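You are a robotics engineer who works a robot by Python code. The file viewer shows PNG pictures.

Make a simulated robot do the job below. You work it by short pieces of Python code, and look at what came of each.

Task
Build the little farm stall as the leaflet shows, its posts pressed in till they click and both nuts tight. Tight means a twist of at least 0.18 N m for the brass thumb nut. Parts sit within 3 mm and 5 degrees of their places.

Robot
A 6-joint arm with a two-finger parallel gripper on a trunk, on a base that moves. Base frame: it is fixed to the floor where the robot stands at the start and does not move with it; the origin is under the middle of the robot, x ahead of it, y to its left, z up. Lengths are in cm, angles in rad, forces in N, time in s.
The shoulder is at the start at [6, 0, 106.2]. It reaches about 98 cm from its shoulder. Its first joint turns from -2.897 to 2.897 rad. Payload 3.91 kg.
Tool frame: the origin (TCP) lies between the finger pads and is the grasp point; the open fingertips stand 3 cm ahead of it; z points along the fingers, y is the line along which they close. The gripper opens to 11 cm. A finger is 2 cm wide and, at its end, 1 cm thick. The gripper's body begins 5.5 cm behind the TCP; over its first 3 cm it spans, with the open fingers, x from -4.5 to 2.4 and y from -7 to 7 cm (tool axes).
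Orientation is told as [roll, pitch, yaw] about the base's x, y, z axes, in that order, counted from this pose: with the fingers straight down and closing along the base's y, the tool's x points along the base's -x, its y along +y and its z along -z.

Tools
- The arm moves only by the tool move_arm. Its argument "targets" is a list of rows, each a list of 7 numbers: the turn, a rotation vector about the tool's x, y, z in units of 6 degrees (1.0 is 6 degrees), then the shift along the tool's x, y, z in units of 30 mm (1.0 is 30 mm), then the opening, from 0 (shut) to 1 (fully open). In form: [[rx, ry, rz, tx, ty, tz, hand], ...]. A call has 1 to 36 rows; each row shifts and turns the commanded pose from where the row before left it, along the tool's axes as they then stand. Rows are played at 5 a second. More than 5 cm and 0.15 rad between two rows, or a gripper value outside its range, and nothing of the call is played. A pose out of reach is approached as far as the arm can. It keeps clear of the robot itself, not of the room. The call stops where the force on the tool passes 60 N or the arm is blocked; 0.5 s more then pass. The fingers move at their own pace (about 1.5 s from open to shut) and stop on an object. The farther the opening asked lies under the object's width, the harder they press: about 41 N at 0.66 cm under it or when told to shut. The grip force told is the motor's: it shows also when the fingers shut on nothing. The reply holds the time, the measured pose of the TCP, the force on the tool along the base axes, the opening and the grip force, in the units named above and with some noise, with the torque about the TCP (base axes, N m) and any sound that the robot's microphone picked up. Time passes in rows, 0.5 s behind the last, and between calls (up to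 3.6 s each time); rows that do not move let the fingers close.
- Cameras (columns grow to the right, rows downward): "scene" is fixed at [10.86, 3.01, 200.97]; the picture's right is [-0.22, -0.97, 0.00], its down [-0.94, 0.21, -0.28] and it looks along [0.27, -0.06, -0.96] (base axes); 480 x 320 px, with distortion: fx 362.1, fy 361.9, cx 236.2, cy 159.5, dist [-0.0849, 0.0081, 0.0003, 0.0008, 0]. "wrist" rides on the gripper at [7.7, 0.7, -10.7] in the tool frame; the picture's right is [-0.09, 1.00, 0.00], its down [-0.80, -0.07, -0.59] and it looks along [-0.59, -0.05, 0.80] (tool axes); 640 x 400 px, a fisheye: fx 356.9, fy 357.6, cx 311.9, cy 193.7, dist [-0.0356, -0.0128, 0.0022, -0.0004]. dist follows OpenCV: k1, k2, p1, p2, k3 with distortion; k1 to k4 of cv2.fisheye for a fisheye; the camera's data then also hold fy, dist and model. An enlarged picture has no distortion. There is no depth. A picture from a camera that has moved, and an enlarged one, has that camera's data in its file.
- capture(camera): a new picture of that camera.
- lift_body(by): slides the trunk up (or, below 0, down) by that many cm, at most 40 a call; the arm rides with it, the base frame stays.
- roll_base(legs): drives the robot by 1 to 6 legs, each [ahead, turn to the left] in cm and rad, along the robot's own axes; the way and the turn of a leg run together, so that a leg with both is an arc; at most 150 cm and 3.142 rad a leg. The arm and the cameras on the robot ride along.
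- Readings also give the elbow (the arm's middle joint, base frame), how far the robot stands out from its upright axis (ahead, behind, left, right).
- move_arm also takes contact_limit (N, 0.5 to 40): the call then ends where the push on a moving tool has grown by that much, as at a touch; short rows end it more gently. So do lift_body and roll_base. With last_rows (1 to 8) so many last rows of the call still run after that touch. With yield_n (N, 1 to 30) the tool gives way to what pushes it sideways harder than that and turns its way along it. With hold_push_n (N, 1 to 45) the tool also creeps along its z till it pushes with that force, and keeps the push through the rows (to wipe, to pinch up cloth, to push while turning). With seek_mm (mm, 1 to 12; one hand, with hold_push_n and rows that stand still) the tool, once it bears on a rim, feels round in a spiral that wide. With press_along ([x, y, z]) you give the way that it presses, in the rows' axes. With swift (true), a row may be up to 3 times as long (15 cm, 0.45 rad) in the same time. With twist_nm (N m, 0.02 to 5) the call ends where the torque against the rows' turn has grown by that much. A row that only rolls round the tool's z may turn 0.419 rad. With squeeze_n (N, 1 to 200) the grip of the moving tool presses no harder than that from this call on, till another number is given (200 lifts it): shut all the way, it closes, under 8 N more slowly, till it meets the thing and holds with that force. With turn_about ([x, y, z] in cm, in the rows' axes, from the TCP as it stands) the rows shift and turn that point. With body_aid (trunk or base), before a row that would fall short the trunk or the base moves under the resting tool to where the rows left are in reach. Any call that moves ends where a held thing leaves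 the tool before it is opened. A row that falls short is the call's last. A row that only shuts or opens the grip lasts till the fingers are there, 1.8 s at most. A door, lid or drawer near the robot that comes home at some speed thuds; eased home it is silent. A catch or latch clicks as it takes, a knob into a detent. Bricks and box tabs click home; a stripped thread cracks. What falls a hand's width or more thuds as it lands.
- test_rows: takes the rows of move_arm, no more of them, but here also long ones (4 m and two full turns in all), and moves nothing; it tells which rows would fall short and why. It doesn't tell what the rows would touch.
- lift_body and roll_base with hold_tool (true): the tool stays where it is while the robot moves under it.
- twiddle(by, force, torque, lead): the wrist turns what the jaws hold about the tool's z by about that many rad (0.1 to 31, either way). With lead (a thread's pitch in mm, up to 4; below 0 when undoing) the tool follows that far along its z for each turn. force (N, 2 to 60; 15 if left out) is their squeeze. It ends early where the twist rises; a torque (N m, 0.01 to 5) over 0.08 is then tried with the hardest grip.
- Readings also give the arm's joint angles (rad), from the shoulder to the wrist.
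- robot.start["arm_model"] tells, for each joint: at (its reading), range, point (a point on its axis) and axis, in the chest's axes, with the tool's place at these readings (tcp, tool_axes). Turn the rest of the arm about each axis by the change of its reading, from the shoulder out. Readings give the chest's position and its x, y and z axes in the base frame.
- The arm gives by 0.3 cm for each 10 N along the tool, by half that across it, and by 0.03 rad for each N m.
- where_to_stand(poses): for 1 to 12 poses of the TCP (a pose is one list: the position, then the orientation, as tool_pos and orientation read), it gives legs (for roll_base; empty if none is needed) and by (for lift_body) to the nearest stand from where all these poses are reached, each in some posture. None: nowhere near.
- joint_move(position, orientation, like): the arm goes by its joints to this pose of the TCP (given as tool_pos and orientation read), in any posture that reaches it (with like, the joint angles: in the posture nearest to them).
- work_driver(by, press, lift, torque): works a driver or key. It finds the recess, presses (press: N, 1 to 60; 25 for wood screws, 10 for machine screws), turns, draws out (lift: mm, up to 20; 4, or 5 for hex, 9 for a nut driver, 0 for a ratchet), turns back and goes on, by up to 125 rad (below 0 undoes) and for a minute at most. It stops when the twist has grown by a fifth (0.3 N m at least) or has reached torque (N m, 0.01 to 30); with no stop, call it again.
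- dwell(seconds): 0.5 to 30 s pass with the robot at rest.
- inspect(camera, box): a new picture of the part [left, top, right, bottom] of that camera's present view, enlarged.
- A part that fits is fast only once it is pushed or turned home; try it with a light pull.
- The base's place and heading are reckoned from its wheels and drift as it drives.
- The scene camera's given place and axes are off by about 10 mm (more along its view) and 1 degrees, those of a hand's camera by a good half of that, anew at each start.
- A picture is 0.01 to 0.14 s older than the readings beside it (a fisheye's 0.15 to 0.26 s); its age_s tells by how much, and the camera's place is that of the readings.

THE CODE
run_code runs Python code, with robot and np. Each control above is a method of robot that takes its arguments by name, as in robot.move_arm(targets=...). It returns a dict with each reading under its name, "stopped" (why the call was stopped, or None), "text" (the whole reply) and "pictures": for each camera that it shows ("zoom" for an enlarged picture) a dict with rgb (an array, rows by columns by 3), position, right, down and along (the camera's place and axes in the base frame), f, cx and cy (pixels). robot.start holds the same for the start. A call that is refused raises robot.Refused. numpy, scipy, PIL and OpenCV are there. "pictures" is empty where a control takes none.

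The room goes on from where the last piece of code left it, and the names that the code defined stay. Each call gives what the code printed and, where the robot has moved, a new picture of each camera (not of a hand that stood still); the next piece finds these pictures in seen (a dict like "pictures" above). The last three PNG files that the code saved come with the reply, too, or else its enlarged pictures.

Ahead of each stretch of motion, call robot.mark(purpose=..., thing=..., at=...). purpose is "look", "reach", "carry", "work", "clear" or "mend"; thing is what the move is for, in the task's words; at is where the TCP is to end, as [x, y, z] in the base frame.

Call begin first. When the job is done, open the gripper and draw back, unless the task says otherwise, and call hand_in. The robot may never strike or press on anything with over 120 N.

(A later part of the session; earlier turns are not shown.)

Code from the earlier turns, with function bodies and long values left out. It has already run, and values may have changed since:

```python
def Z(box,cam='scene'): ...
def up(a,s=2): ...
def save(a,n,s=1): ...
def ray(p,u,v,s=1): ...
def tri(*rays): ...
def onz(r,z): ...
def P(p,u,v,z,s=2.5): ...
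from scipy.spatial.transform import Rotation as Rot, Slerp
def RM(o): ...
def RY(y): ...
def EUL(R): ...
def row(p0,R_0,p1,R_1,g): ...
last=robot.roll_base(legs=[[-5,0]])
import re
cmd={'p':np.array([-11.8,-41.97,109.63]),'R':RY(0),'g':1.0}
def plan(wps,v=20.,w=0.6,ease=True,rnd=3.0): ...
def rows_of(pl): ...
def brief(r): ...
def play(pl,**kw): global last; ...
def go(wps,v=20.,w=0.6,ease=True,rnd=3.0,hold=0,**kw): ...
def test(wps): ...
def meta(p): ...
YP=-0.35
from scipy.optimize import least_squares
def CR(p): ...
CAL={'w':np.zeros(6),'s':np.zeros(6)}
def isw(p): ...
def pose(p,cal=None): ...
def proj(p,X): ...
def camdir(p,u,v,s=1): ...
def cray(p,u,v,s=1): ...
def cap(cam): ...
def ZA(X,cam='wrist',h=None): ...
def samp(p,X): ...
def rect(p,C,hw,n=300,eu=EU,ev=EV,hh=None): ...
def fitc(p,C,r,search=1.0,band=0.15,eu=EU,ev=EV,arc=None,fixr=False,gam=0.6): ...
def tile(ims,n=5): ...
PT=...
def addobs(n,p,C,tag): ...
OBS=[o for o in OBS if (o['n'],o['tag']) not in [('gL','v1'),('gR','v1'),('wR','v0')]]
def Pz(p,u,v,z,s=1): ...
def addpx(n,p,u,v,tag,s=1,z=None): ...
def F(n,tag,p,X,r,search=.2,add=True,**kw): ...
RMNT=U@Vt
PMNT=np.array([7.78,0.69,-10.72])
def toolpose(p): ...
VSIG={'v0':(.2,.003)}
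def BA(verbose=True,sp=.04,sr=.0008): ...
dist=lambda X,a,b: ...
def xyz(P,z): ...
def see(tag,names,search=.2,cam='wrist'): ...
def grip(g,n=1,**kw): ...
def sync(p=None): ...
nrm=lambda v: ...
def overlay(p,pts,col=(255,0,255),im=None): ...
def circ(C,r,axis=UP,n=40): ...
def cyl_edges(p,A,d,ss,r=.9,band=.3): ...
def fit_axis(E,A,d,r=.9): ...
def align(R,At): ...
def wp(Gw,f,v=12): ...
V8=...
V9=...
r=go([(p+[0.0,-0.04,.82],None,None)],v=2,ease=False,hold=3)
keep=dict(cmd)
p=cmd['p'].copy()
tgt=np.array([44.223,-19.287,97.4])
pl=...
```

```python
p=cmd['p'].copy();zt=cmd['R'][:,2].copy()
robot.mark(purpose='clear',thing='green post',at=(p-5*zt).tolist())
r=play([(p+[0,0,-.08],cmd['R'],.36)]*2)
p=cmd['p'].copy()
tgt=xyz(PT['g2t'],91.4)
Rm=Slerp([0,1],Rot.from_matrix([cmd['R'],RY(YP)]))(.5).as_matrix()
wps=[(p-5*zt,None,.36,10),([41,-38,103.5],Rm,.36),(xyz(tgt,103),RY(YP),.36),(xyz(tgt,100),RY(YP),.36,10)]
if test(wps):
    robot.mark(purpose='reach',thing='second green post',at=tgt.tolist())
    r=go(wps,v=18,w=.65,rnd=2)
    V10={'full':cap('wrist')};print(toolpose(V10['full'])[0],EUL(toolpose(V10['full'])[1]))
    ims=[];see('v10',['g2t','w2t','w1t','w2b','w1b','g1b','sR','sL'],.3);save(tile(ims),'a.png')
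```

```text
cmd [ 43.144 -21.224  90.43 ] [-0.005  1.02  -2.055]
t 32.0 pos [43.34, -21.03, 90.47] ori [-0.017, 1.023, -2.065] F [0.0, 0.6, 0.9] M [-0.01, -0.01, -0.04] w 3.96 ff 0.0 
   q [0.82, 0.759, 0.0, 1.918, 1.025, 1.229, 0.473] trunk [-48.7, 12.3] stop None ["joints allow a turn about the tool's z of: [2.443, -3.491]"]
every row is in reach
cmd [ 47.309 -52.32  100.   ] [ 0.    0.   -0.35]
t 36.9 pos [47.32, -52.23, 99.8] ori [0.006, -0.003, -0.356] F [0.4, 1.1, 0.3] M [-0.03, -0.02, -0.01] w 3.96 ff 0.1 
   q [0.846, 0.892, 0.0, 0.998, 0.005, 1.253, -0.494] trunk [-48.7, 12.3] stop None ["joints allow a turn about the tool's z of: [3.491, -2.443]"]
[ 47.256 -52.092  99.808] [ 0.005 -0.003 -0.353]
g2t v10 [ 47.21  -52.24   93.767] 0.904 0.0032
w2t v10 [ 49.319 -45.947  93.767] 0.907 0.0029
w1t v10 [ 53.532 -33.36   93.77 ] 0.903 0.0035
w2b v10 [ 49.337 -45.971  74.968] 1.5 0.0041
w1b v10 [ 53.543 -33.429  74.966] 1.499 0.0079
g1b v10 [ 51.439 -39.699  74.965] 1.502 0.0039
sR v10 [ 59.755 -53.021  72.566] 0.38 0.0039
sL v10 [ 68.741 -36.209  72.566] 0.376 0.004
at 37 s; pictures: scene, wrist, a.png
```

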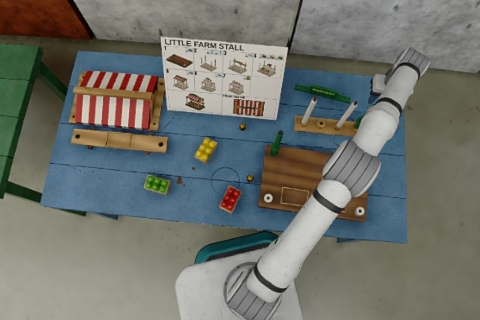

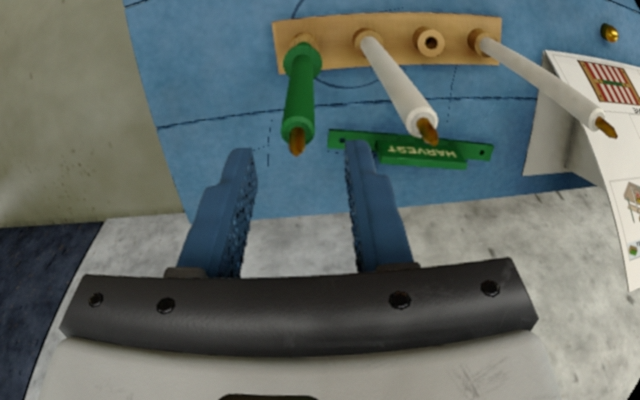

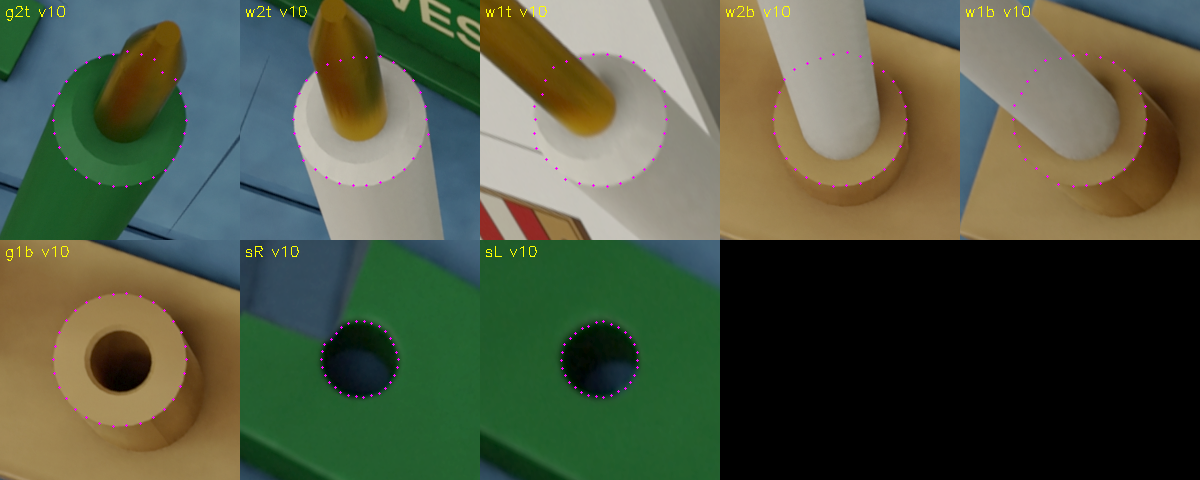

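```python
VC={};TAGP={}
pk=lambda p:tuple(np.round(p['position'],2))
def pose(p,cal=None):
    c=CAL['w']+VC.get(pk(p),0) if isw(p) else CAL['s'];R=CR(p)
    return np.array(p['position'],float)+R@c[3:], R@Rot.from_rotvec(c[:3]).as_matrix()
def resect(tag,sp=.1,sr=.0015):
    ob=[o for o in OBS if o['tag']==tag];p=ob[0]['p'];R=CR(p)
    X=np.array([PT[o['n']] for o in ob]);D=np.array([o['d'] for o in ob])
    def f(v):
        c=CAL['w']+v;e=X-(p['position']+R@c[3:]);d=Rot.from_rotvec(c[:3]).apply(D)@R.T
        return np.concatenate([((e-d*(e*d).sum(1)[:,None])/.015).ravel(),v/([sr]*3+[sp]*3)])
    s=least_squares(f,np.zeros(6),loss='soft_l1',f_scale=3,x_scale='jac');VC[pk(p)]=s.x;TAGP[tag]=p
    return s.x
def tool_true(p):
    o,Rc=pose(p);w=CAL['w'];Rw=RMNT@Rot.from_rotvec(w[:3]).as_matrix();ow=PMNT+RMNT@w[3:]
    R=Rc@Rw.T;return o-R@ow,R
def recal(verbose=False):
    BA(verbose,sp=.08,sr=.0015)
    for t in sorted({o['tag'] for o in OBS if isw(o['p'])}): resect(t,*VSIG.get(t,(.08,.0015)))
recal(True)
for t,p in TAGP.items(): print(t,tool_true(p)[0],EUL(tool_true(p)[1]))
```

```text
cost 15.433597931587398 n 288
w [  1.517   6.799 -10.954] [ 0.427 -0.44  -0.28 ] +- [1.621 1.119 1.652] [0.026 0.069 0.096]
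s [-6.5    2.251  0.044] [ 0.455  0.135 -0.223] +- [1.621 1.104 1.694] [0.136 0.224 0.126]
fing [0.986 0.055 2.908]
v0 [-0.3   -0.058 -1.163] [-0.065 -0.005 -0.004]
v1 [ 0.91  -0.069  0.834] [-0.002 -0.063 -0.012]
v10 [ 1.186 -0.331  0.336] [-0.035  0.066  0.148]
v2 [-0.912 -0.582 -0.923] [-0.046 -0.026  0.035]
v3 [ 0.033 -0.223  0.175] [ 0.058 -0.062 -0.015]
v4 [ 0.291  0.439 -0.498] [ 0.064 -0.047 -0.01 ]
v5 [-0.849  0.072  0.145] [ 0.01   0.128 -0.081]
v7 [-0.564  1.442 -0.124] [ 0.052  0.029 -0.067]
g1b [ 51.504 -39.816  74.936] [0.064 0.048 0.099]
g1t [ 51.47  -39.809  93.751] [0.064 0.046 0.098]
g2b [ 47.28  -52.318  74.944] [0.072 0.053 0.099]
g2t [ 47.252 -52.31   93.748] [0.07  0.048 0.097]
gL [ 44.136 -19.253  77.715] [0.062 0.048 0.094]
gR [ 32.492 -49.06   77.714] [0.068 0.057 0.095]
lc [ 57.379 -24.059  72.538] [0.066 0.063 0.103]
sL [ 68.753 -36.371  72.537] [0.07  0.056 0.106]
sR [ 59.766 -53.12   72.536] [0.077 0.056 0.106]
w1b [ 53.617 -33.562  74.937] [0.062 0.048 0.098]
w1t [ 53.583 -33.56   93.753] [0.063 0.046 0.097]
w2b [ 49.393 -46.067  74.938] [0.067 0.049 0.099]
w2t [ 49.363 -46.065  93.751] [0.066 0.046 0.098]
wL [ 28.299 -13.069  77.716] [0.067 0.059 0.095]
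wR [ 16.659 -42.876  77.717] [0.064 0.071 0.096]
worst [('lc', 's', 0.044), ('lc', 'v5', 0.042), ('lc', 'v4', 0.04), ('g1b', 'v1', 0.011), ('g2b', 'v1', 0.01)]
v0 [ -6.89  -42.035 109.682] [-0.001 -0.     0.001]
v1 [ 19.897 -37.061 107.987] [-0.003  0.001 -0.35 ]
v10 [ 47.354 -52.182  99.719] [ 0.005 -0.002 -0.354]
v2 [ 52.9   -40.246 102.995] [-0.003 -0.001 -0.35 ]
v3 [ 51.585 -39.722  91.297] [-0.003  0.001 -0.349]
v4 [ 44.738 -23.23   99.466] [-0.006 -0.    -0.349]
v5 [ 54.6   -14.675  80.318] [-0.    -0.618 -1.504]
v7 [ 43.401 -21.252  93.236] [-0.007  1.027 -2.061]
at 37 s; pictures: none, as the robot has not moved
```

```python
def sync(p,wt=.6):
    tp,tR=tool_true(p)
    cmd['p']=wt*tp+(1-wt)*np.array(last['tool_pos']);cmd['R']=Slerp([0,1],Rot.from_matrix([RM(last['orientation']),tR]))(wt).as_matrix()
def inhand(show=None):
    """post held from the top: top rim and foot rim in the tool frame"""
    V={'top':Z([230,170,360,290],'wrist'),'bot':Z([250,20,360,130],'wrist')}
    return V
def post_in_tool(V,ztop,green):
    tp,tR=tool_true(V['top']);out={}
    for n,k,z_,r_ in [('top','top',ztop,.9),('bot','bot',ztop+18.8,.9)]+([('col','bot',ztop+13.3,1.7)] if green else []):
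        C=F(n,'h',V[k],tp+tR@np.array([0,0,z_]),r_,search=.5,add=False,band=.1,eu=tR[:,1],ev=-tR[:,0]);out[n]=tR.T@(C-tp)
    print(out);return out
sync(V10['full'])
tgt=xyz((PT['g2t']+PT['g2b'])/2,91.4)
r=go([(xyz(tgt,97.5),RY(YP),.34),(tgt,None,.33)],v=12)
r=grip(0,2)
ims=[];H1=inhand();print(tool_true(H1['top'])[0]);zt_=91.4-93.75;post_in_tool(H1,zt_,True)
robot.mark(purpose='carry',thing='second green post',at=xyz(PT['gR'],94.2).tolist())
p=cmd['p'].copy()
r=go([(p+[0,0,3],None,None,6)],hold=1)
H2=inhand();post_in_tool(H2,zt_,True);save(tile(ims,3),'a.png')
```

```text
cmd [ 47.266 -52.314  91.4  ] [ 0.    0.   -0.35]
t 38.6 pos [47.28, -52.32, 91.44] ori [0.006, 0.0, -0.347] F [-0.1, -0.7, 0.4] M [0.01, 0.02, -0.01] w 3.65 ff 0.1 
   q [0.85, 0.974, 0.0, 1.073, 0.005, 1.096, -0.506] trunk [-48.7, 12.3] stop None ["joints allow a turn about the tool's z of: [3.491, -2.443]"]
cmd [ 47.266 -52.314  91.4  ] [ 0.    0.   -0.35]
t 39.6 pos [47.31, -52.33, 91.43] ori [0.003, 0.01, -0.346] F [-1.1, 0.3, 0.2] M [-0.03, -0.01, 0.02] w 1.69 ff 41.2 
   q [0.848, 0.979, 0.0, 1.061, 0.0, 1.11, -0.503] trunk [-48.7, 12.3] stop None ['mean force: [0.01, -0.04, 0.02]', "joints allow a turn about the tool's z of: [3.491, -2.443]"]
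[ 47.276 -52.397  91.333]
top h [ 47.292 -52.419  93.683] 0.899 0.0057
bot h [ 47.328 -52.366  74.882] 0.906 0.0065
col h [ 47.297 -52.37   80.383] 1.7 0.0118
{'top': array([-0.003, -0.007, -2.35 ]), 'bot': array([-0.176, -0.009, 16.45 ]), 'col': array([-0.103, -0.004, 10.95 ])}
cmd [ 47.266 -52.314  94.4  ] [ 0.    0.   -0.35]
t 40.9 pos [47.24, -52.32, 94.49] ori [0.003, 0.01, -0.346] F [-0.3, -0.2, 0.0] M [-0.02, -0.02, -0.03] w 1.69 ff 40.6 
   q [0.848, 0.948, 0.0, 1.038, 0.0, 1.164, -0.503] trunk [-48.7, 12.3] stop None ["joints allow a turn about the tool's z of: [3.491, -2.443]"]
top h [ 47.36  -52.278  96.866] 0.9 0.005
bot h [ 47.473 -52.215  78.066] 0.913 0.0128
col h [ 47.417 -52.217  83.566] 1.701 0.0106
{'top': array([-0.004, -0.007, -2.35 ]), 'bot': array([-0.186, -0.006, 16.45 ]), 'col': array([-0.105,  0.001, 10.95 ])}
at 41 s; pictures: scene, wrist, a.png
```

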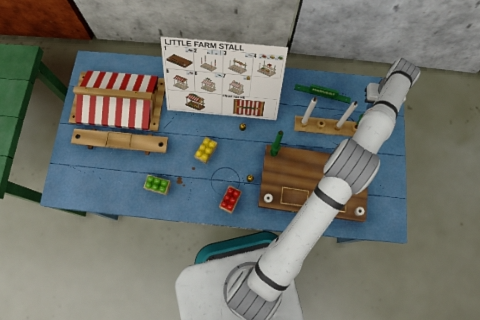

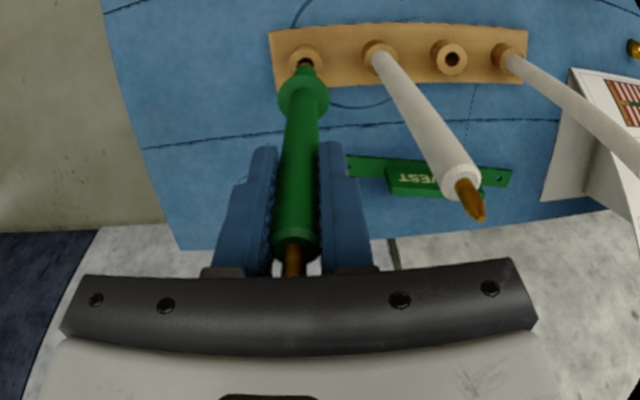

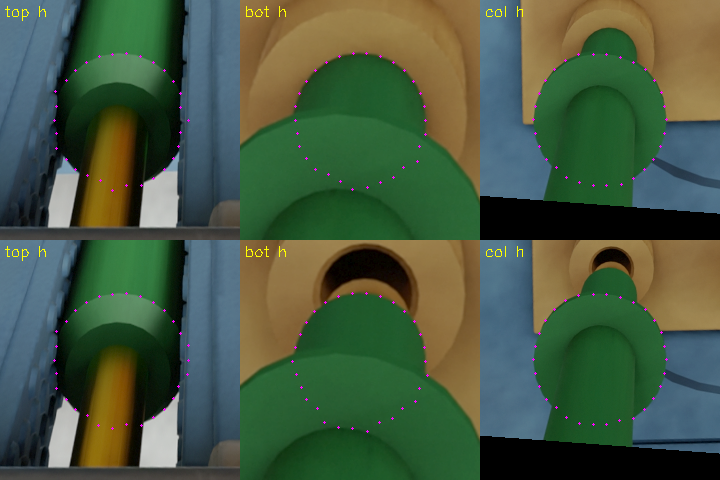

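```python
ph=post_in_tool(H2,zt_,True)
def post_target(ph,sock,yaw,gap):
    At=nrm(ph['top']-ph['bot']);R=align(RY(yaw),At)
    return PT[sock]+[0,0,gap]-R@ph['bot'],R
def post_check(tag,sock,others,zt_,green):
    global ims
    ims=[];V=inhand()
    F(sock,tag,V['bot'],PT[sock],1.4,search=.4,band=.1);see(tag,others,.3);print('vc',resect(tag))
    ph=post_in_tool(V,zt_,green);tp,tR=tool_true(V['bot'])
    top,bot=tp+tR@ph['top'],tp+tR@ph['bot'];print('tool',tp,EUL(tR));print('top-sock',top-PT[sock],'bot-sock',bot-PT[sock])
    save(tile(ims,4),'a.png');save(V['bot']['rgb'],'b.png')
    return ph,top,bot,V
tgt,R=post_target(ph,'gR',YP,2.6)
r=go([([45.5,-51.9,97.6],None,None,10),(xyz(tgt,98.2),R,None),(tgt,R,None,6)],v=14,rnd=2,hold=1)
if not r['stopped']: ph,top,bot,V=post_check('v11','gR',['g2b','w2b','g1b','w1b'],zt_,True)
```

```text
top h [ 47.36  -52.278  96.866] 0.9 0.005
bot h [ 47.473 -52.215  78.066] 0.913 0.0128
col h [ 47.417 -52.217  83.566] 1.701 0.0106
{'top': array([-0.004, -0.007, -2.35 ]), 'bot': array([-0.186, -0.006, 16.45 ]), 'col': array([-0.105,  0.001, 10.95 ])}
cmd [ 32.469 -49.044  96.765] [-0.    0.01 -0.35]
t 43.6 pos [32.62, -49.13, 96.89] ori [0.003, 0.014, -0.346] F [1.0, 0.5, -1.1] M [0.0, 0.0, 0.04] w 1.69 ff 40.6 
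   q [0.998, 0.627, 0.0, 1.58, -0.007, 0.948, -0.649] trunk [-48.7, 12.3] stop None ["joints allow a turn about the tool's z of: [3.665, -2.269]"]
gR v11 [ 32.449 -49.223  77.714] 1.405 0.0044
g2b v11 [ 46.983 -52.631  74.944] 1.504 0.0297
w2b v11 [ 49.397 -46.204  74.938] 1.501 0.0056
g1b v11 [ 51.514 -39.934  74.936] 1.506 0.0039
w1b v11 [ 53.612 -33.663  74.937] 1.5 0.0078
vc [-0.001  0.    -0.001  0.181 -0.084  0.119]
top h [ 32.539 -49.053  99.173] 0.9 0.0046
bot h [ 31.983 -48.798  80.378] 0.879 0.0207
col h [ 32.516 -49.013  85.873] 1.701 0.009
{'top': array([-0.005, -0.009, -2.35 ]), 'bot': array([ 0.407,  0.027, 16.45 ]), 'col': array([-0.11 ,  0.008, 10.95 ])}
tool [ 32.516 -49.032  96.823] [ 0.001  0.011 -0.344]
top-sock [ 0.047  0.007 21.459] bot-sock [-0.509  0.262  2.664]
at 44 s; pictures: scene, wrist, a.png, b.png
```

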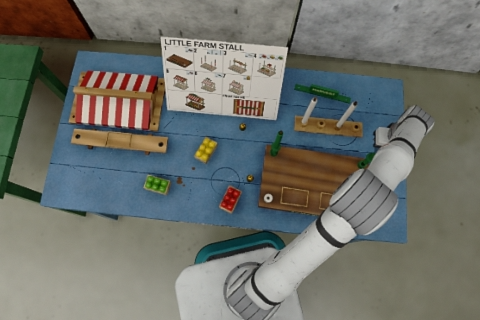

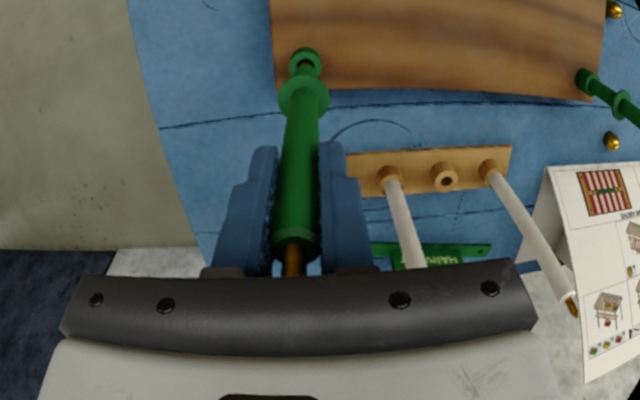

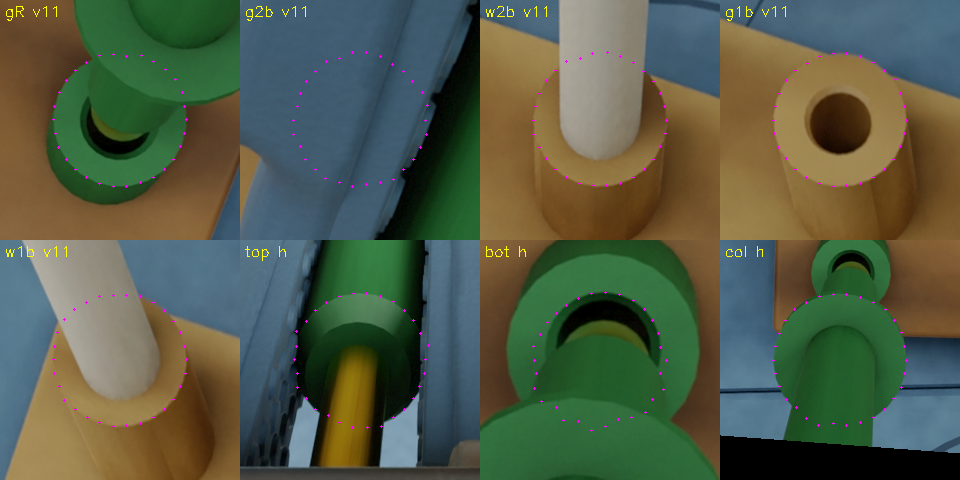

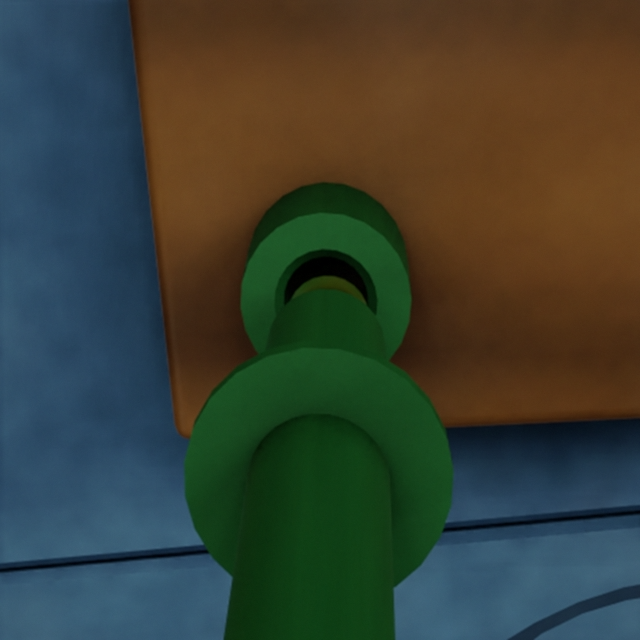

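```python
def drop(*keys): OBS[:]=[o for o in OBS if (o['n'],o['tag']) not in keys]
drop(('g2b','v11'));resect('v11');tp,tR=tool_true(V['bot'])
ph['bot']=ph['top']+(ph['col']-ph['top'])*18.8/13.3
bot=tp+tR@ph['bot'];print(bot-PT['gR'])
def press_post(name,d):
    p=cmd['p'].copy();seat=p-d
    r=go([(p-[d[0],d[1],.4],None,None),(seat,None,None)],v=2.5,rnd=.2,contact_limit=10)
    if r['stopped']: return False
    robot.mark(purpose='work',thing=name,at=seat.tolist())
    heard=r.get('heard')
    r=go([(seat+[0,0,-.75],None,None)],v=.9,ease=False,hold=1,contact_limit=30)
    heard=heard or r.get('heard')
    if not heard: return False
    f=r['contact_force'][2]
    r=go([(cmd['p']+[0,0,(f+4)*.03],None,None)],v=2,ease=False,hold=3)
    return True
print(press_post('second green post',bot-PT['gR']))
```

```text
[-0.034  0.062  2.7  ]
cmd [ 32.503 -49.106  94.065] [-0.    0.01 -0.35]
t 45.6 pos [32.53, -49.15, 94.38] ori [0.003, 0.014, -0.346] F [0.5, 0.0, 2.3] M [0.05, -0.02, 0.03] w 1.69 ff 40.8 
   q [1.0, 0.665, 0.0, 1.592, -0.007, 0.897, -0.649] trunk [-48.7, 12.3] stop None ["joints allow a turn about the tool's z of: [3.665, -2.269]"]
cmd [ 32.503 -49.106  93.315] [-0.    0.01 -0.35]
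t 47.0 pos [32.44, -49.14, 94.25] ori [0.002, 0.012, -0.346] F [-0.6, 4.0, 15.3] M [0.09, -0.02, 0.01] w 1.69 ff 41.4 
   q [1.0, 0.667, 0.0, 1.595, -0.005, 0.89, -0.651] trunk [-48.7, 12.3] stop None ["joints allow a turn about the tool's z of: [3.665, -2.269]", 'heard: snap']
cmd [ 32.503 -49.106  93.894] [-0.    0.01 -0.35]
t 48.1 pos [32.44, -49.14, 94.25] ori [0.002, 0.012, -0.346] F [-0.6, 3.6, 4.6] M [-0.1, -0.1, 0.0] w 1.69 ff 40.5 
   q [1.0, 0.663, 0.0, 1.599, -0.005, 0.888, -0.651] trunk [-48.7, 12.3] stop None ['mean force: [0.23, 2.88, 4.65]', "joints allow a turn about the tool's z of: [3.665, -2.269]"]
True
at 48 s; pictures: scene, wrist
```

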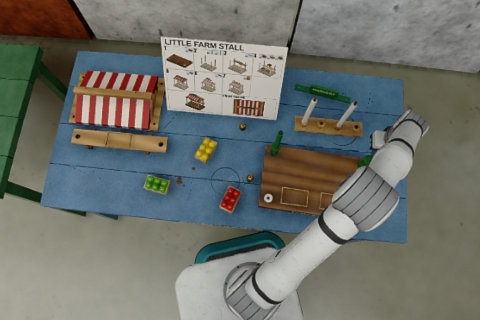

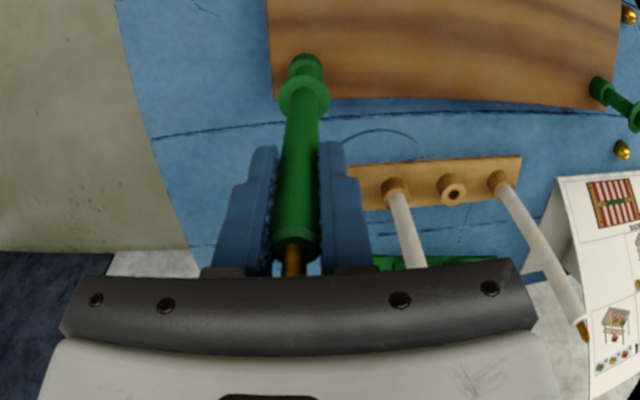

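```python
def meanF(r):
    m=re.search(r'mean force: \[(.*?)\]',r['text']);return np.array(eval(m.group(1))) if m else np.array(r['contact_force'])
r=go([(cmd['p']+[0,0.03,.47],None,None)],v=2,ease=False,hold=3)
def release_and_reach(name,nxt,key):
    p=cmd['p'].copy()
    robot.mark(purpose='clear',thing=name,at=xyz(p,102).tolist())
    r=play([(p+[0,0,-.15],cmd['R'],.36)]*2)
    tgt=xyz((PT[key+'t']+PT[key+'b'])/2,91.4)
    robot.mark(purpose='reach',thing=nxt,at=tgt.tolist())
    return p,tgt
if meanF(r)[2]<-2:
    p,tgt=release_and_reach('second green post','white post','w2')
    r=go([(xyz(p,102.8),None,.36,14),(xyz(tgt,102.8),RY(YP),.36),(xyz(tgt,97.5),None,.34,12),(tgt,None,.33,10)],v=18,rnd=2.5)
    ims=[];see('v12',['w2t','w1t','w2b','w1b','g1b','g2b','sL'],.3);save(tile(ims,4),'a.png');resect('v12')
    tp,tR=tool_true(TAGP['v12']);print(tp,EUL(tR),tR.T@(PT['w2t']-tp),tR.T@(PT['w2b']-tp))
```

```text
cmd [ 32.503 -49.076  94.364] [-0.    0.01 -0.35]
t 49.2 pos [32.45, -49.14, 94.25] ori [0.002, 0.012, -0.346] F [0.8, 3.2, -6.3] M [-0.2, -0.14, 0.01] w 1.69 ff 40.9 
   q [1.0, 0.661, 0.0, 1.602, -0.005, 0.888, -0.651] trunk [-48.7, 12.3] stop None ['mean force: [0.25, 2.73, -5.86]', "joints allow a turn about the tool's z of: [3.665, -2.269]"]
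cmd [ 32.503 -49.076  94.214] [-0.    0.01 -0.35]
t 49.9 pos [32.39, -49.19, 94.3] ori [0.002, 0.012, -0.346] F [0.8, 0.4, -0.2] M [-0.02, 0.02, -0.03] w 3.99 ff 0.0 
   q [1.002, 0.661, 0.0, 1.597, -0.007, 0.892, -0.651] trunk [-48.7, 12.3] stop None ["joints allow a turn about the tool's z of: [3.665, -2.269]"]
cmd [ 49.378 -46.066  91.4  ] [ 0.    0.   -0.35]
t 53.5 pos [49.26, -46.19, 91.45] ori [0.001, 0.003, -0.346] F [0.4, -0.3, 0.6] M [-0.03, 0.0, 0.05] w 3.7 ff 0.1 
   q [0.764, 0.888, 0.0, 1.243, 0.002, 1.011, -0.419] trunk [-48.7, 12.3] stop None ["joints allow a turn about the tool's z of: [3.316, -2.443]"]
w2t v12 [ 49.028 -45.842  93.751] 0.871 0.0034
w1t v12 [ 53.882 -33.55   93.753] 0.839 0.026
w2b v12 [ 49.242 -45.924  74.938] 1.483 0.0048
w1b v12 [ 53.417 -33.524  74.937] 1.483 0.006
g1b v12 [ 51.337 -39.721  74.936] 1.486 0.0038
g2b v12 [ 47.155 -52.116  74.944] 1.481 0.0038
sL v12 [ 68.467 -36.285  72.537] 0.375 0.0039
[ 49.253 -46.074  91.611] [-0.001 -0.005 -0.344] [-0.111  0.042 -2.14 ] [-0.048  0.077 16.674]
at 53 s; pictures: scene, wrist, a.png
```

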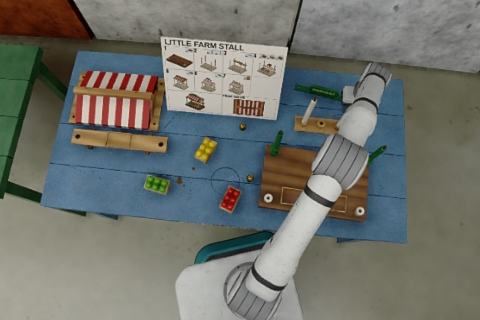

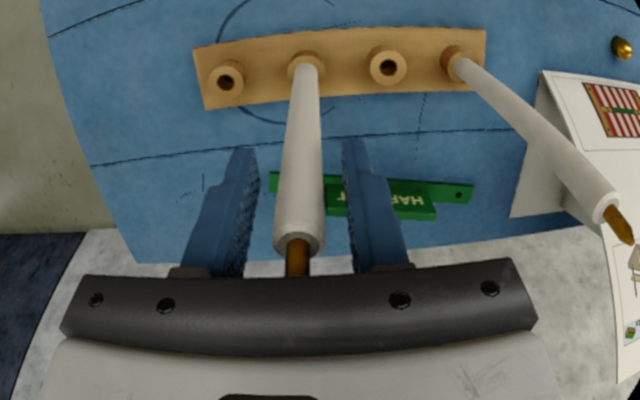

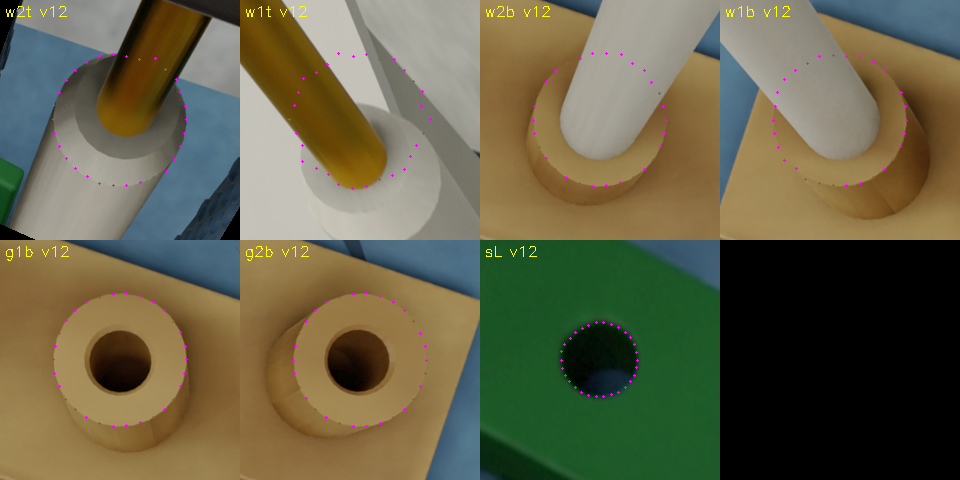

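```python
OBS[:]=[o for o in OBS if o['tag']!='v12'];VC.pop(pk(TAGP['v12']))
r=grip(0,2)
ims=[];see('v13',['w1t','w2b','w1b','g1b','g2b','sL'],.3);resect('v13');tp,tR=tool_true(TAGP['v13']);print(tp,EUL(tR))
zt_=tp[2]-PT['w2t'][2];H1=inhand();ph=post_in_tool(H1,zt_,False);save(tile(ims,4),'c.png')
if 1.3<r['grip_width']<2 and np.abs(ph['bot'][:2]).max()<.4:
    tgt,R=post_target(ph,'wR',YP,2.6)
    robot.mark(purpose='carry',thing='white post',at=(tgt-[0,0,2.6]).tolist())
    p=cmd['p'].copy()
    r=go([(p+[0,0,3],None,None,6),(p+[0,0,5.5],None,None,10),([34,-41.5,98.5],None,None),(xyz(tgt,98.5),R,None),(tgt,R,None,6)],v=15,rnd=2,hold=1)
    if not r['stopped']: ph,top,bot,V=post_check('v14','wR',['wL','g1b','w1b'],zt_,False)
```

```text
cmd [ 49.378 -46.066  91.4  ] [ 0.    0.   -0.35]
t 54.4 pos [49.28, -46.19, 91.48] ori [0.001, 0.001, -0.346] F [0.9, -0.1, 0.2] M [0.02, -0.02, 0.0] w 1.71 ff 40.9 
   q [0.764, 0.888, 0.0, 1.243, 0.002, 1.011, -0.419] trunk [-48.7, 12.3] stop None ['mean force: [0.25, 0.32, 0.24]', "joints allow a turn about the tool's z of: [3.316, -2.443]"]
w1t v13 [ 53.525 -33.46   93.753] 0.904 0.006
w2b v13 [ 49.351 -45.965  74.938] 1.495 0.0053
w1b v13 [ 53.571 -33.452  74.937] 1.497 0.0064
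g1b v13 [ 51.458 -39.711  74.936] 1.496 0.0038
g2b v13 [ 47.246 -52.214  74.944] 1.495 0.0039
sL v13 [ 68.726 -36.248  72.537] 0.378 0.0022
[ 49.277 -46.131  91.401] [ 0.002 -0.001 -0.345]
top h [ 49.308 -46.153  93.751] 0.893 0.0089
bot h [ 49.385 -46.107  74.951] 0.903 0.0054
{'top': array([-0.037, -0.007, -2.351]), 'bot': array([-0.082,  0.03 , 16.449])}
cmd [ 16.62  -42.86   96.766] [-0.002  0.002 -0.35 ]
t 58.6 pos [16.55, -42.9, 96.99] ori [0.003, 0.008, -0.346] F [0.7, -0.2, -0.2] M [-0.03, 0.02, 0.01] w 1.71 ff 41.3 
   q [1.223, 0.368, 0.0, 2.03, -0.007, 0.749, -0.873] trunk [-48.7, 12.3] stop None ["joints allow a turn about the tool's z of: [3.84, -2.094]"]
wR v14 [ 16.595 -42.808  77.717] 1.403 0.004
wL v14 [ 28.183 -13.036  77.716] 1.406 0.004
g1b v14 [ 51.226 -39.551  74.936] 1.529 0.0192
w1b v14 [ 53.418 -33.348  74.937] 1.498 0.0225
vc [-0.002 -0.005  0.001  0.062  0.075 -0.159]
top h [ 16.565 -42.894  99.521] 0.894 0.0089
bot h [ 16.229 -42.31   80.721] 0.886 0.0195
{'top': array([-0.038, -0.004, -2.351]), 'bot': array([ 0.412,  0.495, 16.449])}
tool [ 16.521 -42.883  97.171] [-0.003  0.003 -0.349]
top-sock [-0.094 -0.018 21.804] bot-sock [-0.43   0.566  3.005]
at 59 s; pictures: scene, wrist, c.png, a.png, b.png
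```

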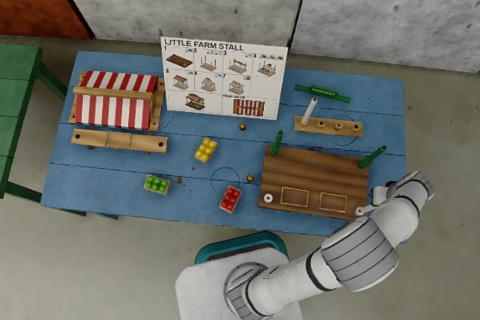

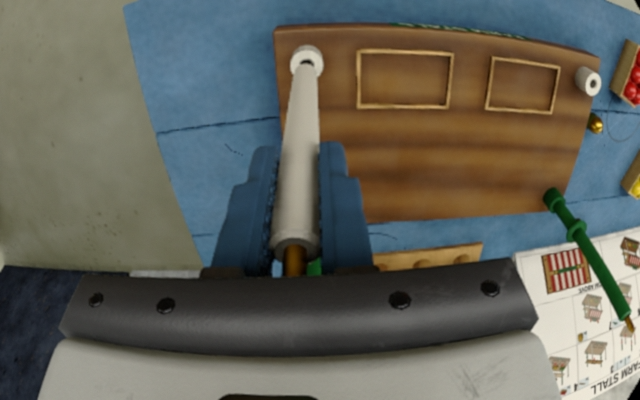

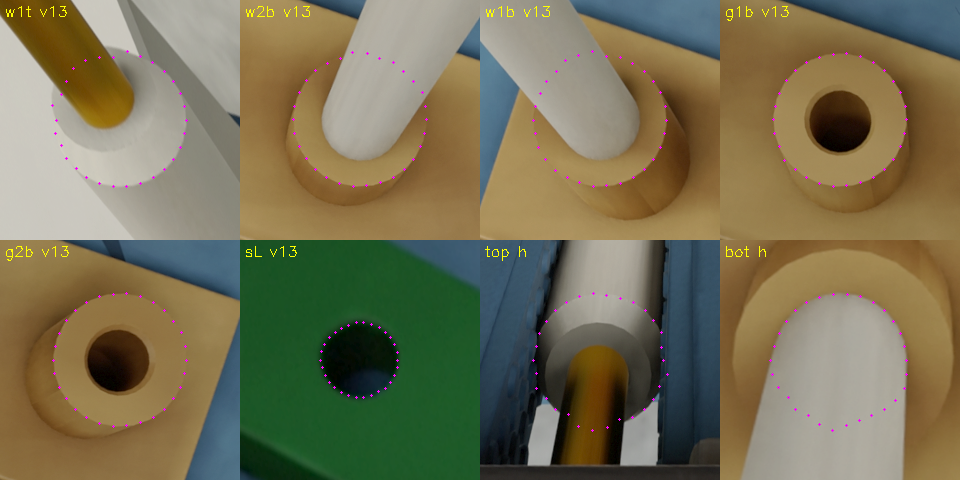

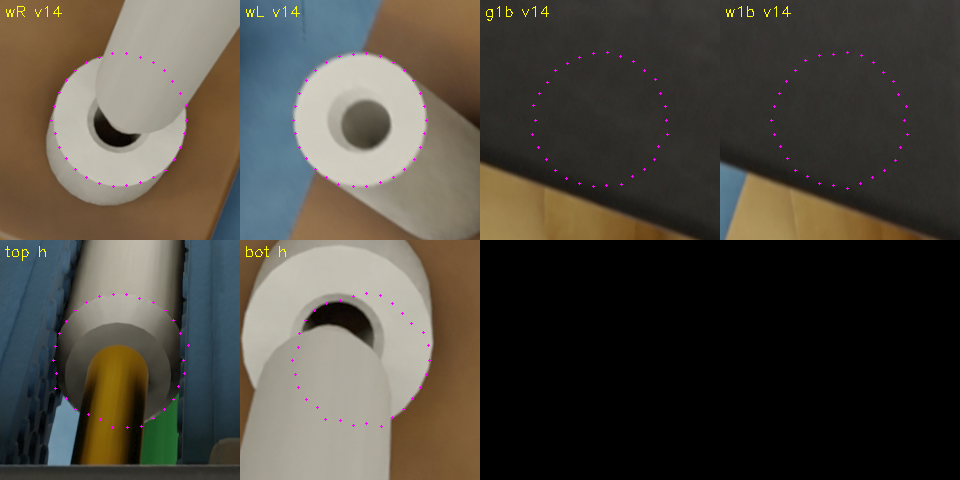

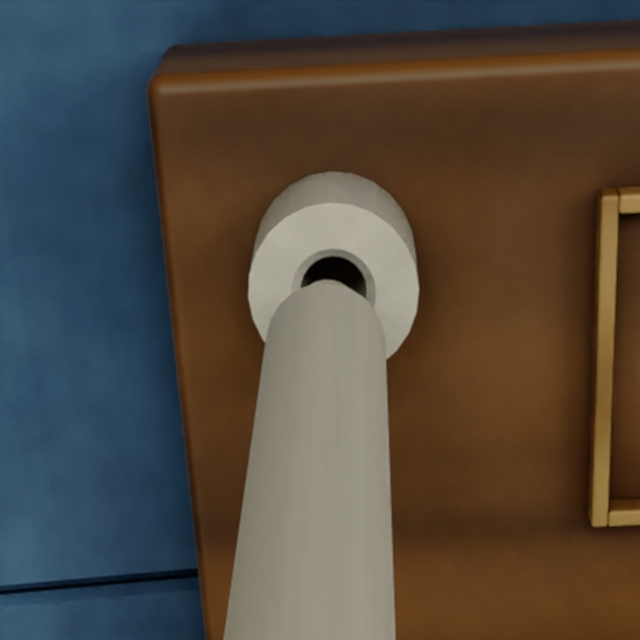

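```python
drop(('g1b','v14'),('w1b','v14'));VC.pop(pk(TAGP['v14']))
ims=[];see('v14',['gL'],.3);print(resect('v14'))
V14={'frR':Z([350,30,460,130],'wrist'),'frL':Z([480,50,565,120],'wrist'),'n2':Z([580,108,612,140],'wrist'),'gLt':Z([605,295,640,335],'wrist')}
def post_in_tool2(V,ph0):
    tp,tR=tool_true(V['top']);out={}
    for n in ('top','bot'):
        C=F(n,'h',V[n],tp+tR@ph0[n],.9,search=0,add=False,band=.1,eu=tR[:,1],ev=-tR[:,0],arc=(-np.pi,0),fixr=True);out[n]=tR.T@(C-tp)
    print(out);return out
ph=post_in_tool2(V,{'top':np.array([-0.037,-0.007,-2.351]),'bot':np.array([-0.082,0.03,16.449])})
tp,tR=tool_true(V['bot']);top,bot=tp+tR@ph['top'],tp+tR@ph['bot'];print('tool',tp,EUL(tR));print('top-sock',top-PT['wR'],'bot-sock',bot-PT['wR'])
save(tile(ims,3),'a.png')
```

```text
gL v14 [ 44.026 -19.183  77.715] 1.392 0.0071
[ 0.    -0.001  0.001 -0.025  0.09   0.015]
top h [ 16.648 -42.969  99.372] 0.9 0.005
bot h [ 16.587 -42.93   80.572] 0.9 0.0079
{'top': array([-0.045, -0.003, -2.351]), 'bot': array([-0.07 ,  0.013, 16.449])}
tool [ 16.596 -42.947  97.022] [-0.     0.005 -0.346]
top-sock [-0.011 -0.093 21.656] bot-sock [-0.072 -0.053  2.856]
at 59 s; pictures: a.png
```

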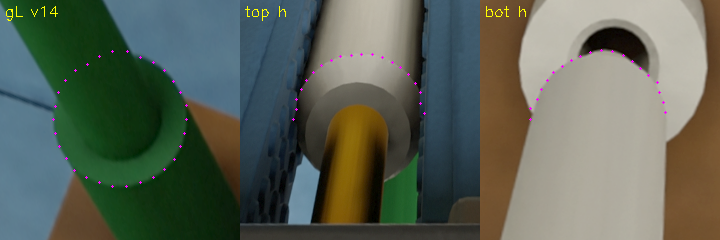

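```python
def press_post(name,d):
    p=cmd['p'].copy();seat=p-d
    r=go([(p-[d[0],d[1],.4],None,None),(seat,None,None)],v=2.5,rnd=.2,contact_limit=10)
    if r['stopped']: return False
    robot.mark(purpose='work',thing=name,at=seat.tolist())
    heard=r.get('heard')
    r=go([(seat+[0,0,-.8],None,None)],v=.9,ease=False,hold=1,contact_limit=30)
    heard=heard or r.get('heard')
    if not heard or r['stopped']: return False
    r=go([(seat+[0,0,.2],None,None)],v=2,ease=False,hold=3)
    return meanF(r)[2]<-2
print(press_post('white post',bot-PT['wR']))
```

```text
cmd [ 16.692 -42.806  93.91 ] [-0.002  0.002 -0.35 ]
t 60.6 pos [16.54, -42.85, 94.23] ori [-0.001, 0.006, -0.346] F [-1.9, 1.9, 3.1] M [0.0, -0.09, 0.0] w 1.71 ff 41.4 
   q [1.222, 0.415, 0.0, 2.051, -0.005, 0.679, -0.871] trunk [-48.7, 12.3] stop None ["joints allow a turn about the tool's z of: [3.84, -2.094]", 'heard: snap']
cmd [ 16.692 -42.806  93.11 ] [-0.002  0.002 -0.35 ]
t 62.0 pos [16.52, -42.87, 94.23] ori [0.001, 0.006, -0.346] F [0.0, 4.9, 22.0] M [0.18, -0.05, 0.01] w 1.71 ff 41.0 
   q [1.223, 0.419, 0.0, 2.046, -0.002, 0.681, -0.874] trunk [-48.7, 12.3] stop None ["joints allow a turn about the tool's z of: [3.84, -2.094]"]
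cmd [ 16.692 -42.806  94.11 ] [-0.002  0.002 -0.35 ]
t 63.3 pos [16.53, -42.85, 94.23] ori [-0.001, 0.006, -0.346] F [0.4, 1.0, -0.5] M [-0.07, -0.1, 0.0] w 1.71 ff 40.8 
   q [1.222, 0.414, 0.0, 2.051, -0.003, 0.679, -0.873] trunk [-48.7, 12.3] stop None ['mean force: [-0.49, 0.89, 0.09]', "joints allow a turn about the tool's z of: [3.84, -2.094]"]
False
at 63 s; pictures: scene, wrist
```

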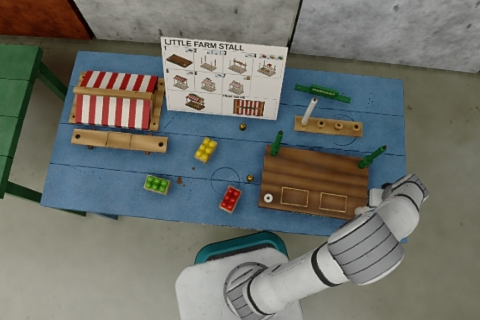

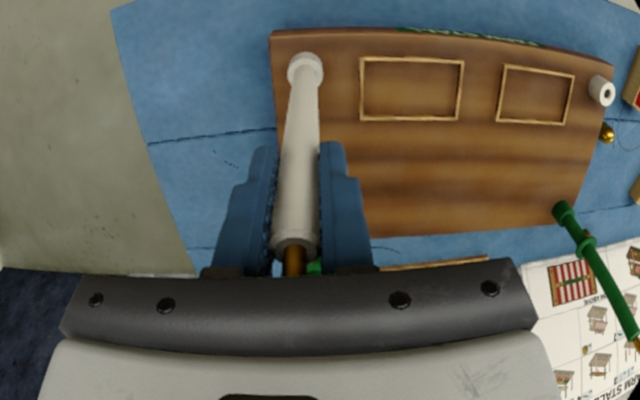

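```python
r=go([(cmd['p']+[0,0,.2],None,None)],v=2,ease=False,hold=3)
if meanF(r)[2]<-2:
    p,tgt=release_and_reach('white post','second white post','w1')
    tgt=tgt+[.06,.05,0]
    r=go([(xyz(p,102.8),None,.36,14),(xyz(tgt,102.8),RY(YP),.36),(xyz(tgt,97.5),None,.34,12),(tgt,None,.33,10)],v=20,rnd=2.5,hold=1)
    ims=[];see('v15',['w1t','w2b','w1b','g1b','g2b','sR'],.3);save(tile(ims,3),'a.png');resect('v15')
    tp,tR=tool_true(TAGP['v15']);print(tp,EUL(tR),tR.T@(PT['w1t']-tp),tR.T@(PT['w1b']-tp))
    test([(cmd['p']+[0,0,6],None),([40,-27,98.5],None),(xyz(PT['wL'],98.5),None),(xyz(PT['wL'],93),None)])
```

```text
cmd [ 16.692 -42.806  94.31 ] [-0.002  0.002 -0.35 ]
t 64.2 pos [16.54, -42.86, 94.23] ori [0.001, 0.006, -0.346] F [-2.5, 2.9, -4.1] M [-0.13, -0.1, -0.02] w 1.71 ff 41.4 
   q [1.222, 0.415, 0.0, 2.051, -0.003, 0.679, -0.873] trunk [-48.7, 12.3] stop None ['mean force: [-2.49, 2.96, -4.59]', "joints allow a turn about the tool's z of: [3.84, -2.094]"]
cmd [ 16.692 -42.806  94.16 ] [-0.002  0.002 -0.35 ]
t 64.9 pos [16.56, -42.92, 94.44] ori [-0.001, 0.006, -0.346] F [-0.8, 0.4, -0.5] M [-0.01, 0.03, 0.01] w 3.99 ff 0.0 
   q [1.223, 0.415, 0.0, 2.047, -0.003, 0.682, -0.874] trunk [-48.7, 12.3] stop None ["joints allow a turn about the tool's z of: [3.84, -2.094]"]
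cmd [ 53.66  -33.511  91.4  ] [ 0.    0.   -0.35]
t 69.3 pos [53.53, -33.5, 91.46] ori [-0.001, 0.004, -0.346] F [-0.7, -0.8, 0.8] M [0.0, 0.03, -0.01] w 3.69 ff 0.0 
   q [0.569, 0.784, 0.0, 1.454, 0.0, 0.906, -0.223] trunk [-48.7, 12.3] stop None ["joints allow a turn about the tool's z of: [3.142, -2.793]"]
w1t v15 [ 53.271 -33.349  93.753] 0.87 0.0038
w2b v15 [ 49.277 -45.862  74.938] 1.486 0.0039
w1b v15 [ 53.46  -33.46   74.937] 1.483 0.0057
g1b v15 [ 51.361 -39.664  74.936] 1.482 0.0022
g2b v15 [ 47.181 -52.062  74.944] 1.488 0.0044
sR v15 [ 59.568 -52.877  72.536] 0.377 0.0039
[ 53.603 -33.488  91.663] [-0.     0.001 -0.345] [-0.004 -0.075 -2.089] [-0.048 -0.062 16.727]
every row is in reach
at 69 s; pictures: scene, wrist, a.png
```

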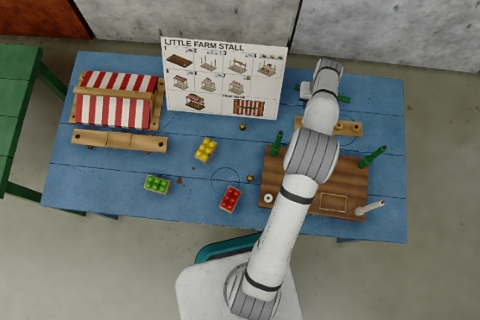

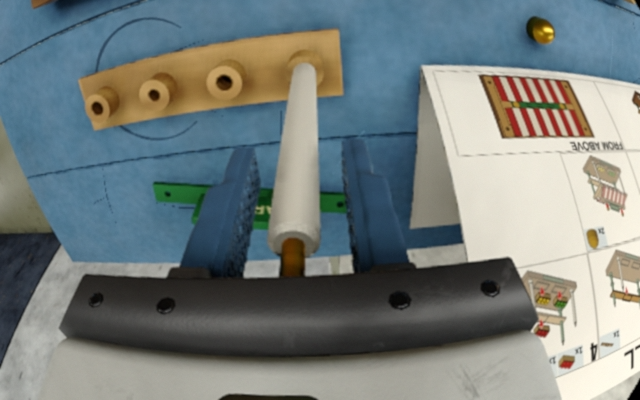

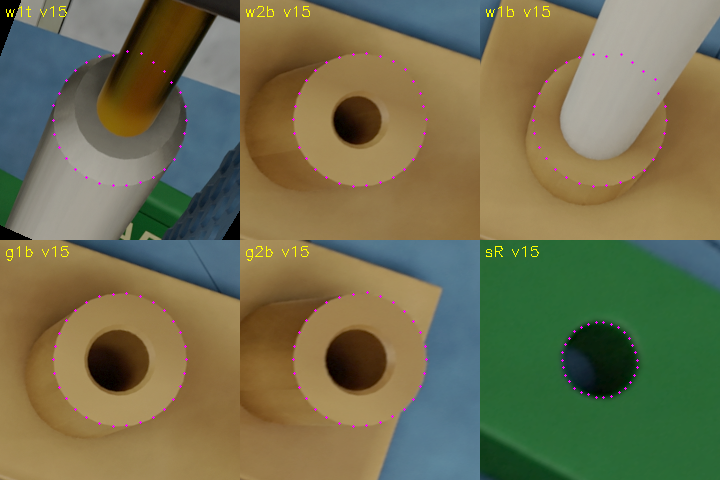

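```python
VSIG['v15']=(.25,.003)
print(toolpose(TAGP['v15'])[0])
r=grip(0,2)
ims=[];see('v16',['w2b','w1b','g1b','g2b','sR'],.3);resect('v16');tp,tR=tool_true(TAGP['v16']);print(tp,EUL(tR),toolpose(TAGP['v16'])[0])
V16={'n1':ZA([57.4,-10.9,73.5],h=22)}
zt_=tp[2]-PT['w1t'][2];H1=inhand();ph0=post_in_tool(H1,zt_,False);save(tile(ims,4),'c.png')
if 1.3<r['grip_width']<2 and np.abs(ph0['bot'][:2]).max()<.4:
    tgt,R=post_target(ph0,'wL',YP,2.5)
    robot.mark(purpose='carry',thing='second white post',at=(tgt-[0,0,2.5]).tolist())
    p=cmd['p'].copy()
    r=go([(p+[0,0,3],None,None,6),(p+[0,0,5.5],None,None,10),([40,-27,98.5],None,None),(xyz(tgt,98.5),R,None),(tgt,R,None,6)],v=15,rnd=2,hold=2)
    if not r['stopped']:
        ims=[];V=inhand();F('wL','v17',V['bot'],PT['wL'],1.4,search=.4,band=.1);see('v17',['wR','gR'],.3);print(resect('v17'))
        ph=post_in_tool2(V,ph0)
        tp,tR=tool_true(V['bot']);top,bot=tp+tR@ph['top'],tp+tR@ph['bot'];print('tool',tp,EUL(tR));print('top-sock',top-PT['wL'],'bot-sock',bot-PT['wL'])
        save(tile(ims,5),'a.png');save(V['bot']['rgb'],'b.png')
```

```text
[ 53.51  -33.403  91.418]
cmd [ 53.66  -33.511  91.4  ] [ 0.    0.   -0.35]
t 70.3 pos [53.55, -33.51, 91.43] ori [-0.001, 0.004, -0.346] F [-0.1, -0.6, 0.6] M [-0.01, 0.03, 0.02] w 1.68 ff 40.8 
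   q [0.569, 0.784, 0.0, 1.454, 0.0, 0.906, -0.222] trunk [-48.7, 12.3] stop None ['mean force: [-0.14, 0.03, 0.3]', "joints allow a turn about the tool's z of: [3.142, -2.793]"]
w2b v16 [ 49.364 -46.032  74.938] 1.501 0.0038
w1b v16 [ 53.587 -33.508  74.937] 1.496 0.0058
g1b v16 [ 51.475 -39.768  74.936] 1.498 0.0039
g2b v16 [ 47.247 -52.293  74.944] 1.503 0.0041
sR v16 [ 59.739 -53.087  72.536] 0.379 0.0039
[ 53.555 -33.475  91.362] [-0.002  0.    -0.345] [ 53.526 -33.419  91.388]
top h [ 53.589 -33.49   93.753] 0.893 0.0076
bot h [ 53.633 -33.538  74.953] 0.908 0.0059
{'top': array([-0.036, -0.007, -2.39 ]), 'bot': array([-0.096, -0.008, 16.41 ])}
cmd [ 28.26  -13.048  96.626] [ 0.     0.003 -0.35 ]
t 74.7 pos [28.18, -13.14, 96.78] ori [0.005, 0.009, -0.346] F [-1.0, 0.3, -0.6] M [-0.02, 0.03, 0.02] w 1.68 ff 41.2 
   q [0.454, 0.066, 0.0, 2.478, 0.007, 0.606, -0.115] trunk [-48.7, 12.3] stop None ['mean force: [0.15, 0.03, -0.75]', "joints allow a turn about the tool's z of: [3.142, -2.793]"]
wL v17 [ 28.395 -13.151  77.716] 1.404 0.005
wR v17 [ 16.739 -42.9    77.717] 1.403 0.0056
gR v17 [ 32.549 -49.102  77.714] 1.389 0.0077
[ 0.001  0.    -0.001  0.038 -0.069 -0.091]
top h [ 28.142 -13.138  99.197] 0.9 0.0056
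bot h [ 28.078 -13.012  80.398] 0.9 0.0094
{'top': array([-0.044, -0.002, -2.39 ]), 'bot': array([-0.07 ,  0.013, 16.41 ])}
tool [ 28.089 -13.106  96.807] [ 0.004  0.007 -0.346]
top-sock [-0.157 -0.069 21.481] bot-sock [-0.221  0.057  2.682]
at 75 s; pictures: scene, wrist, c.png, a.png, b.png
```

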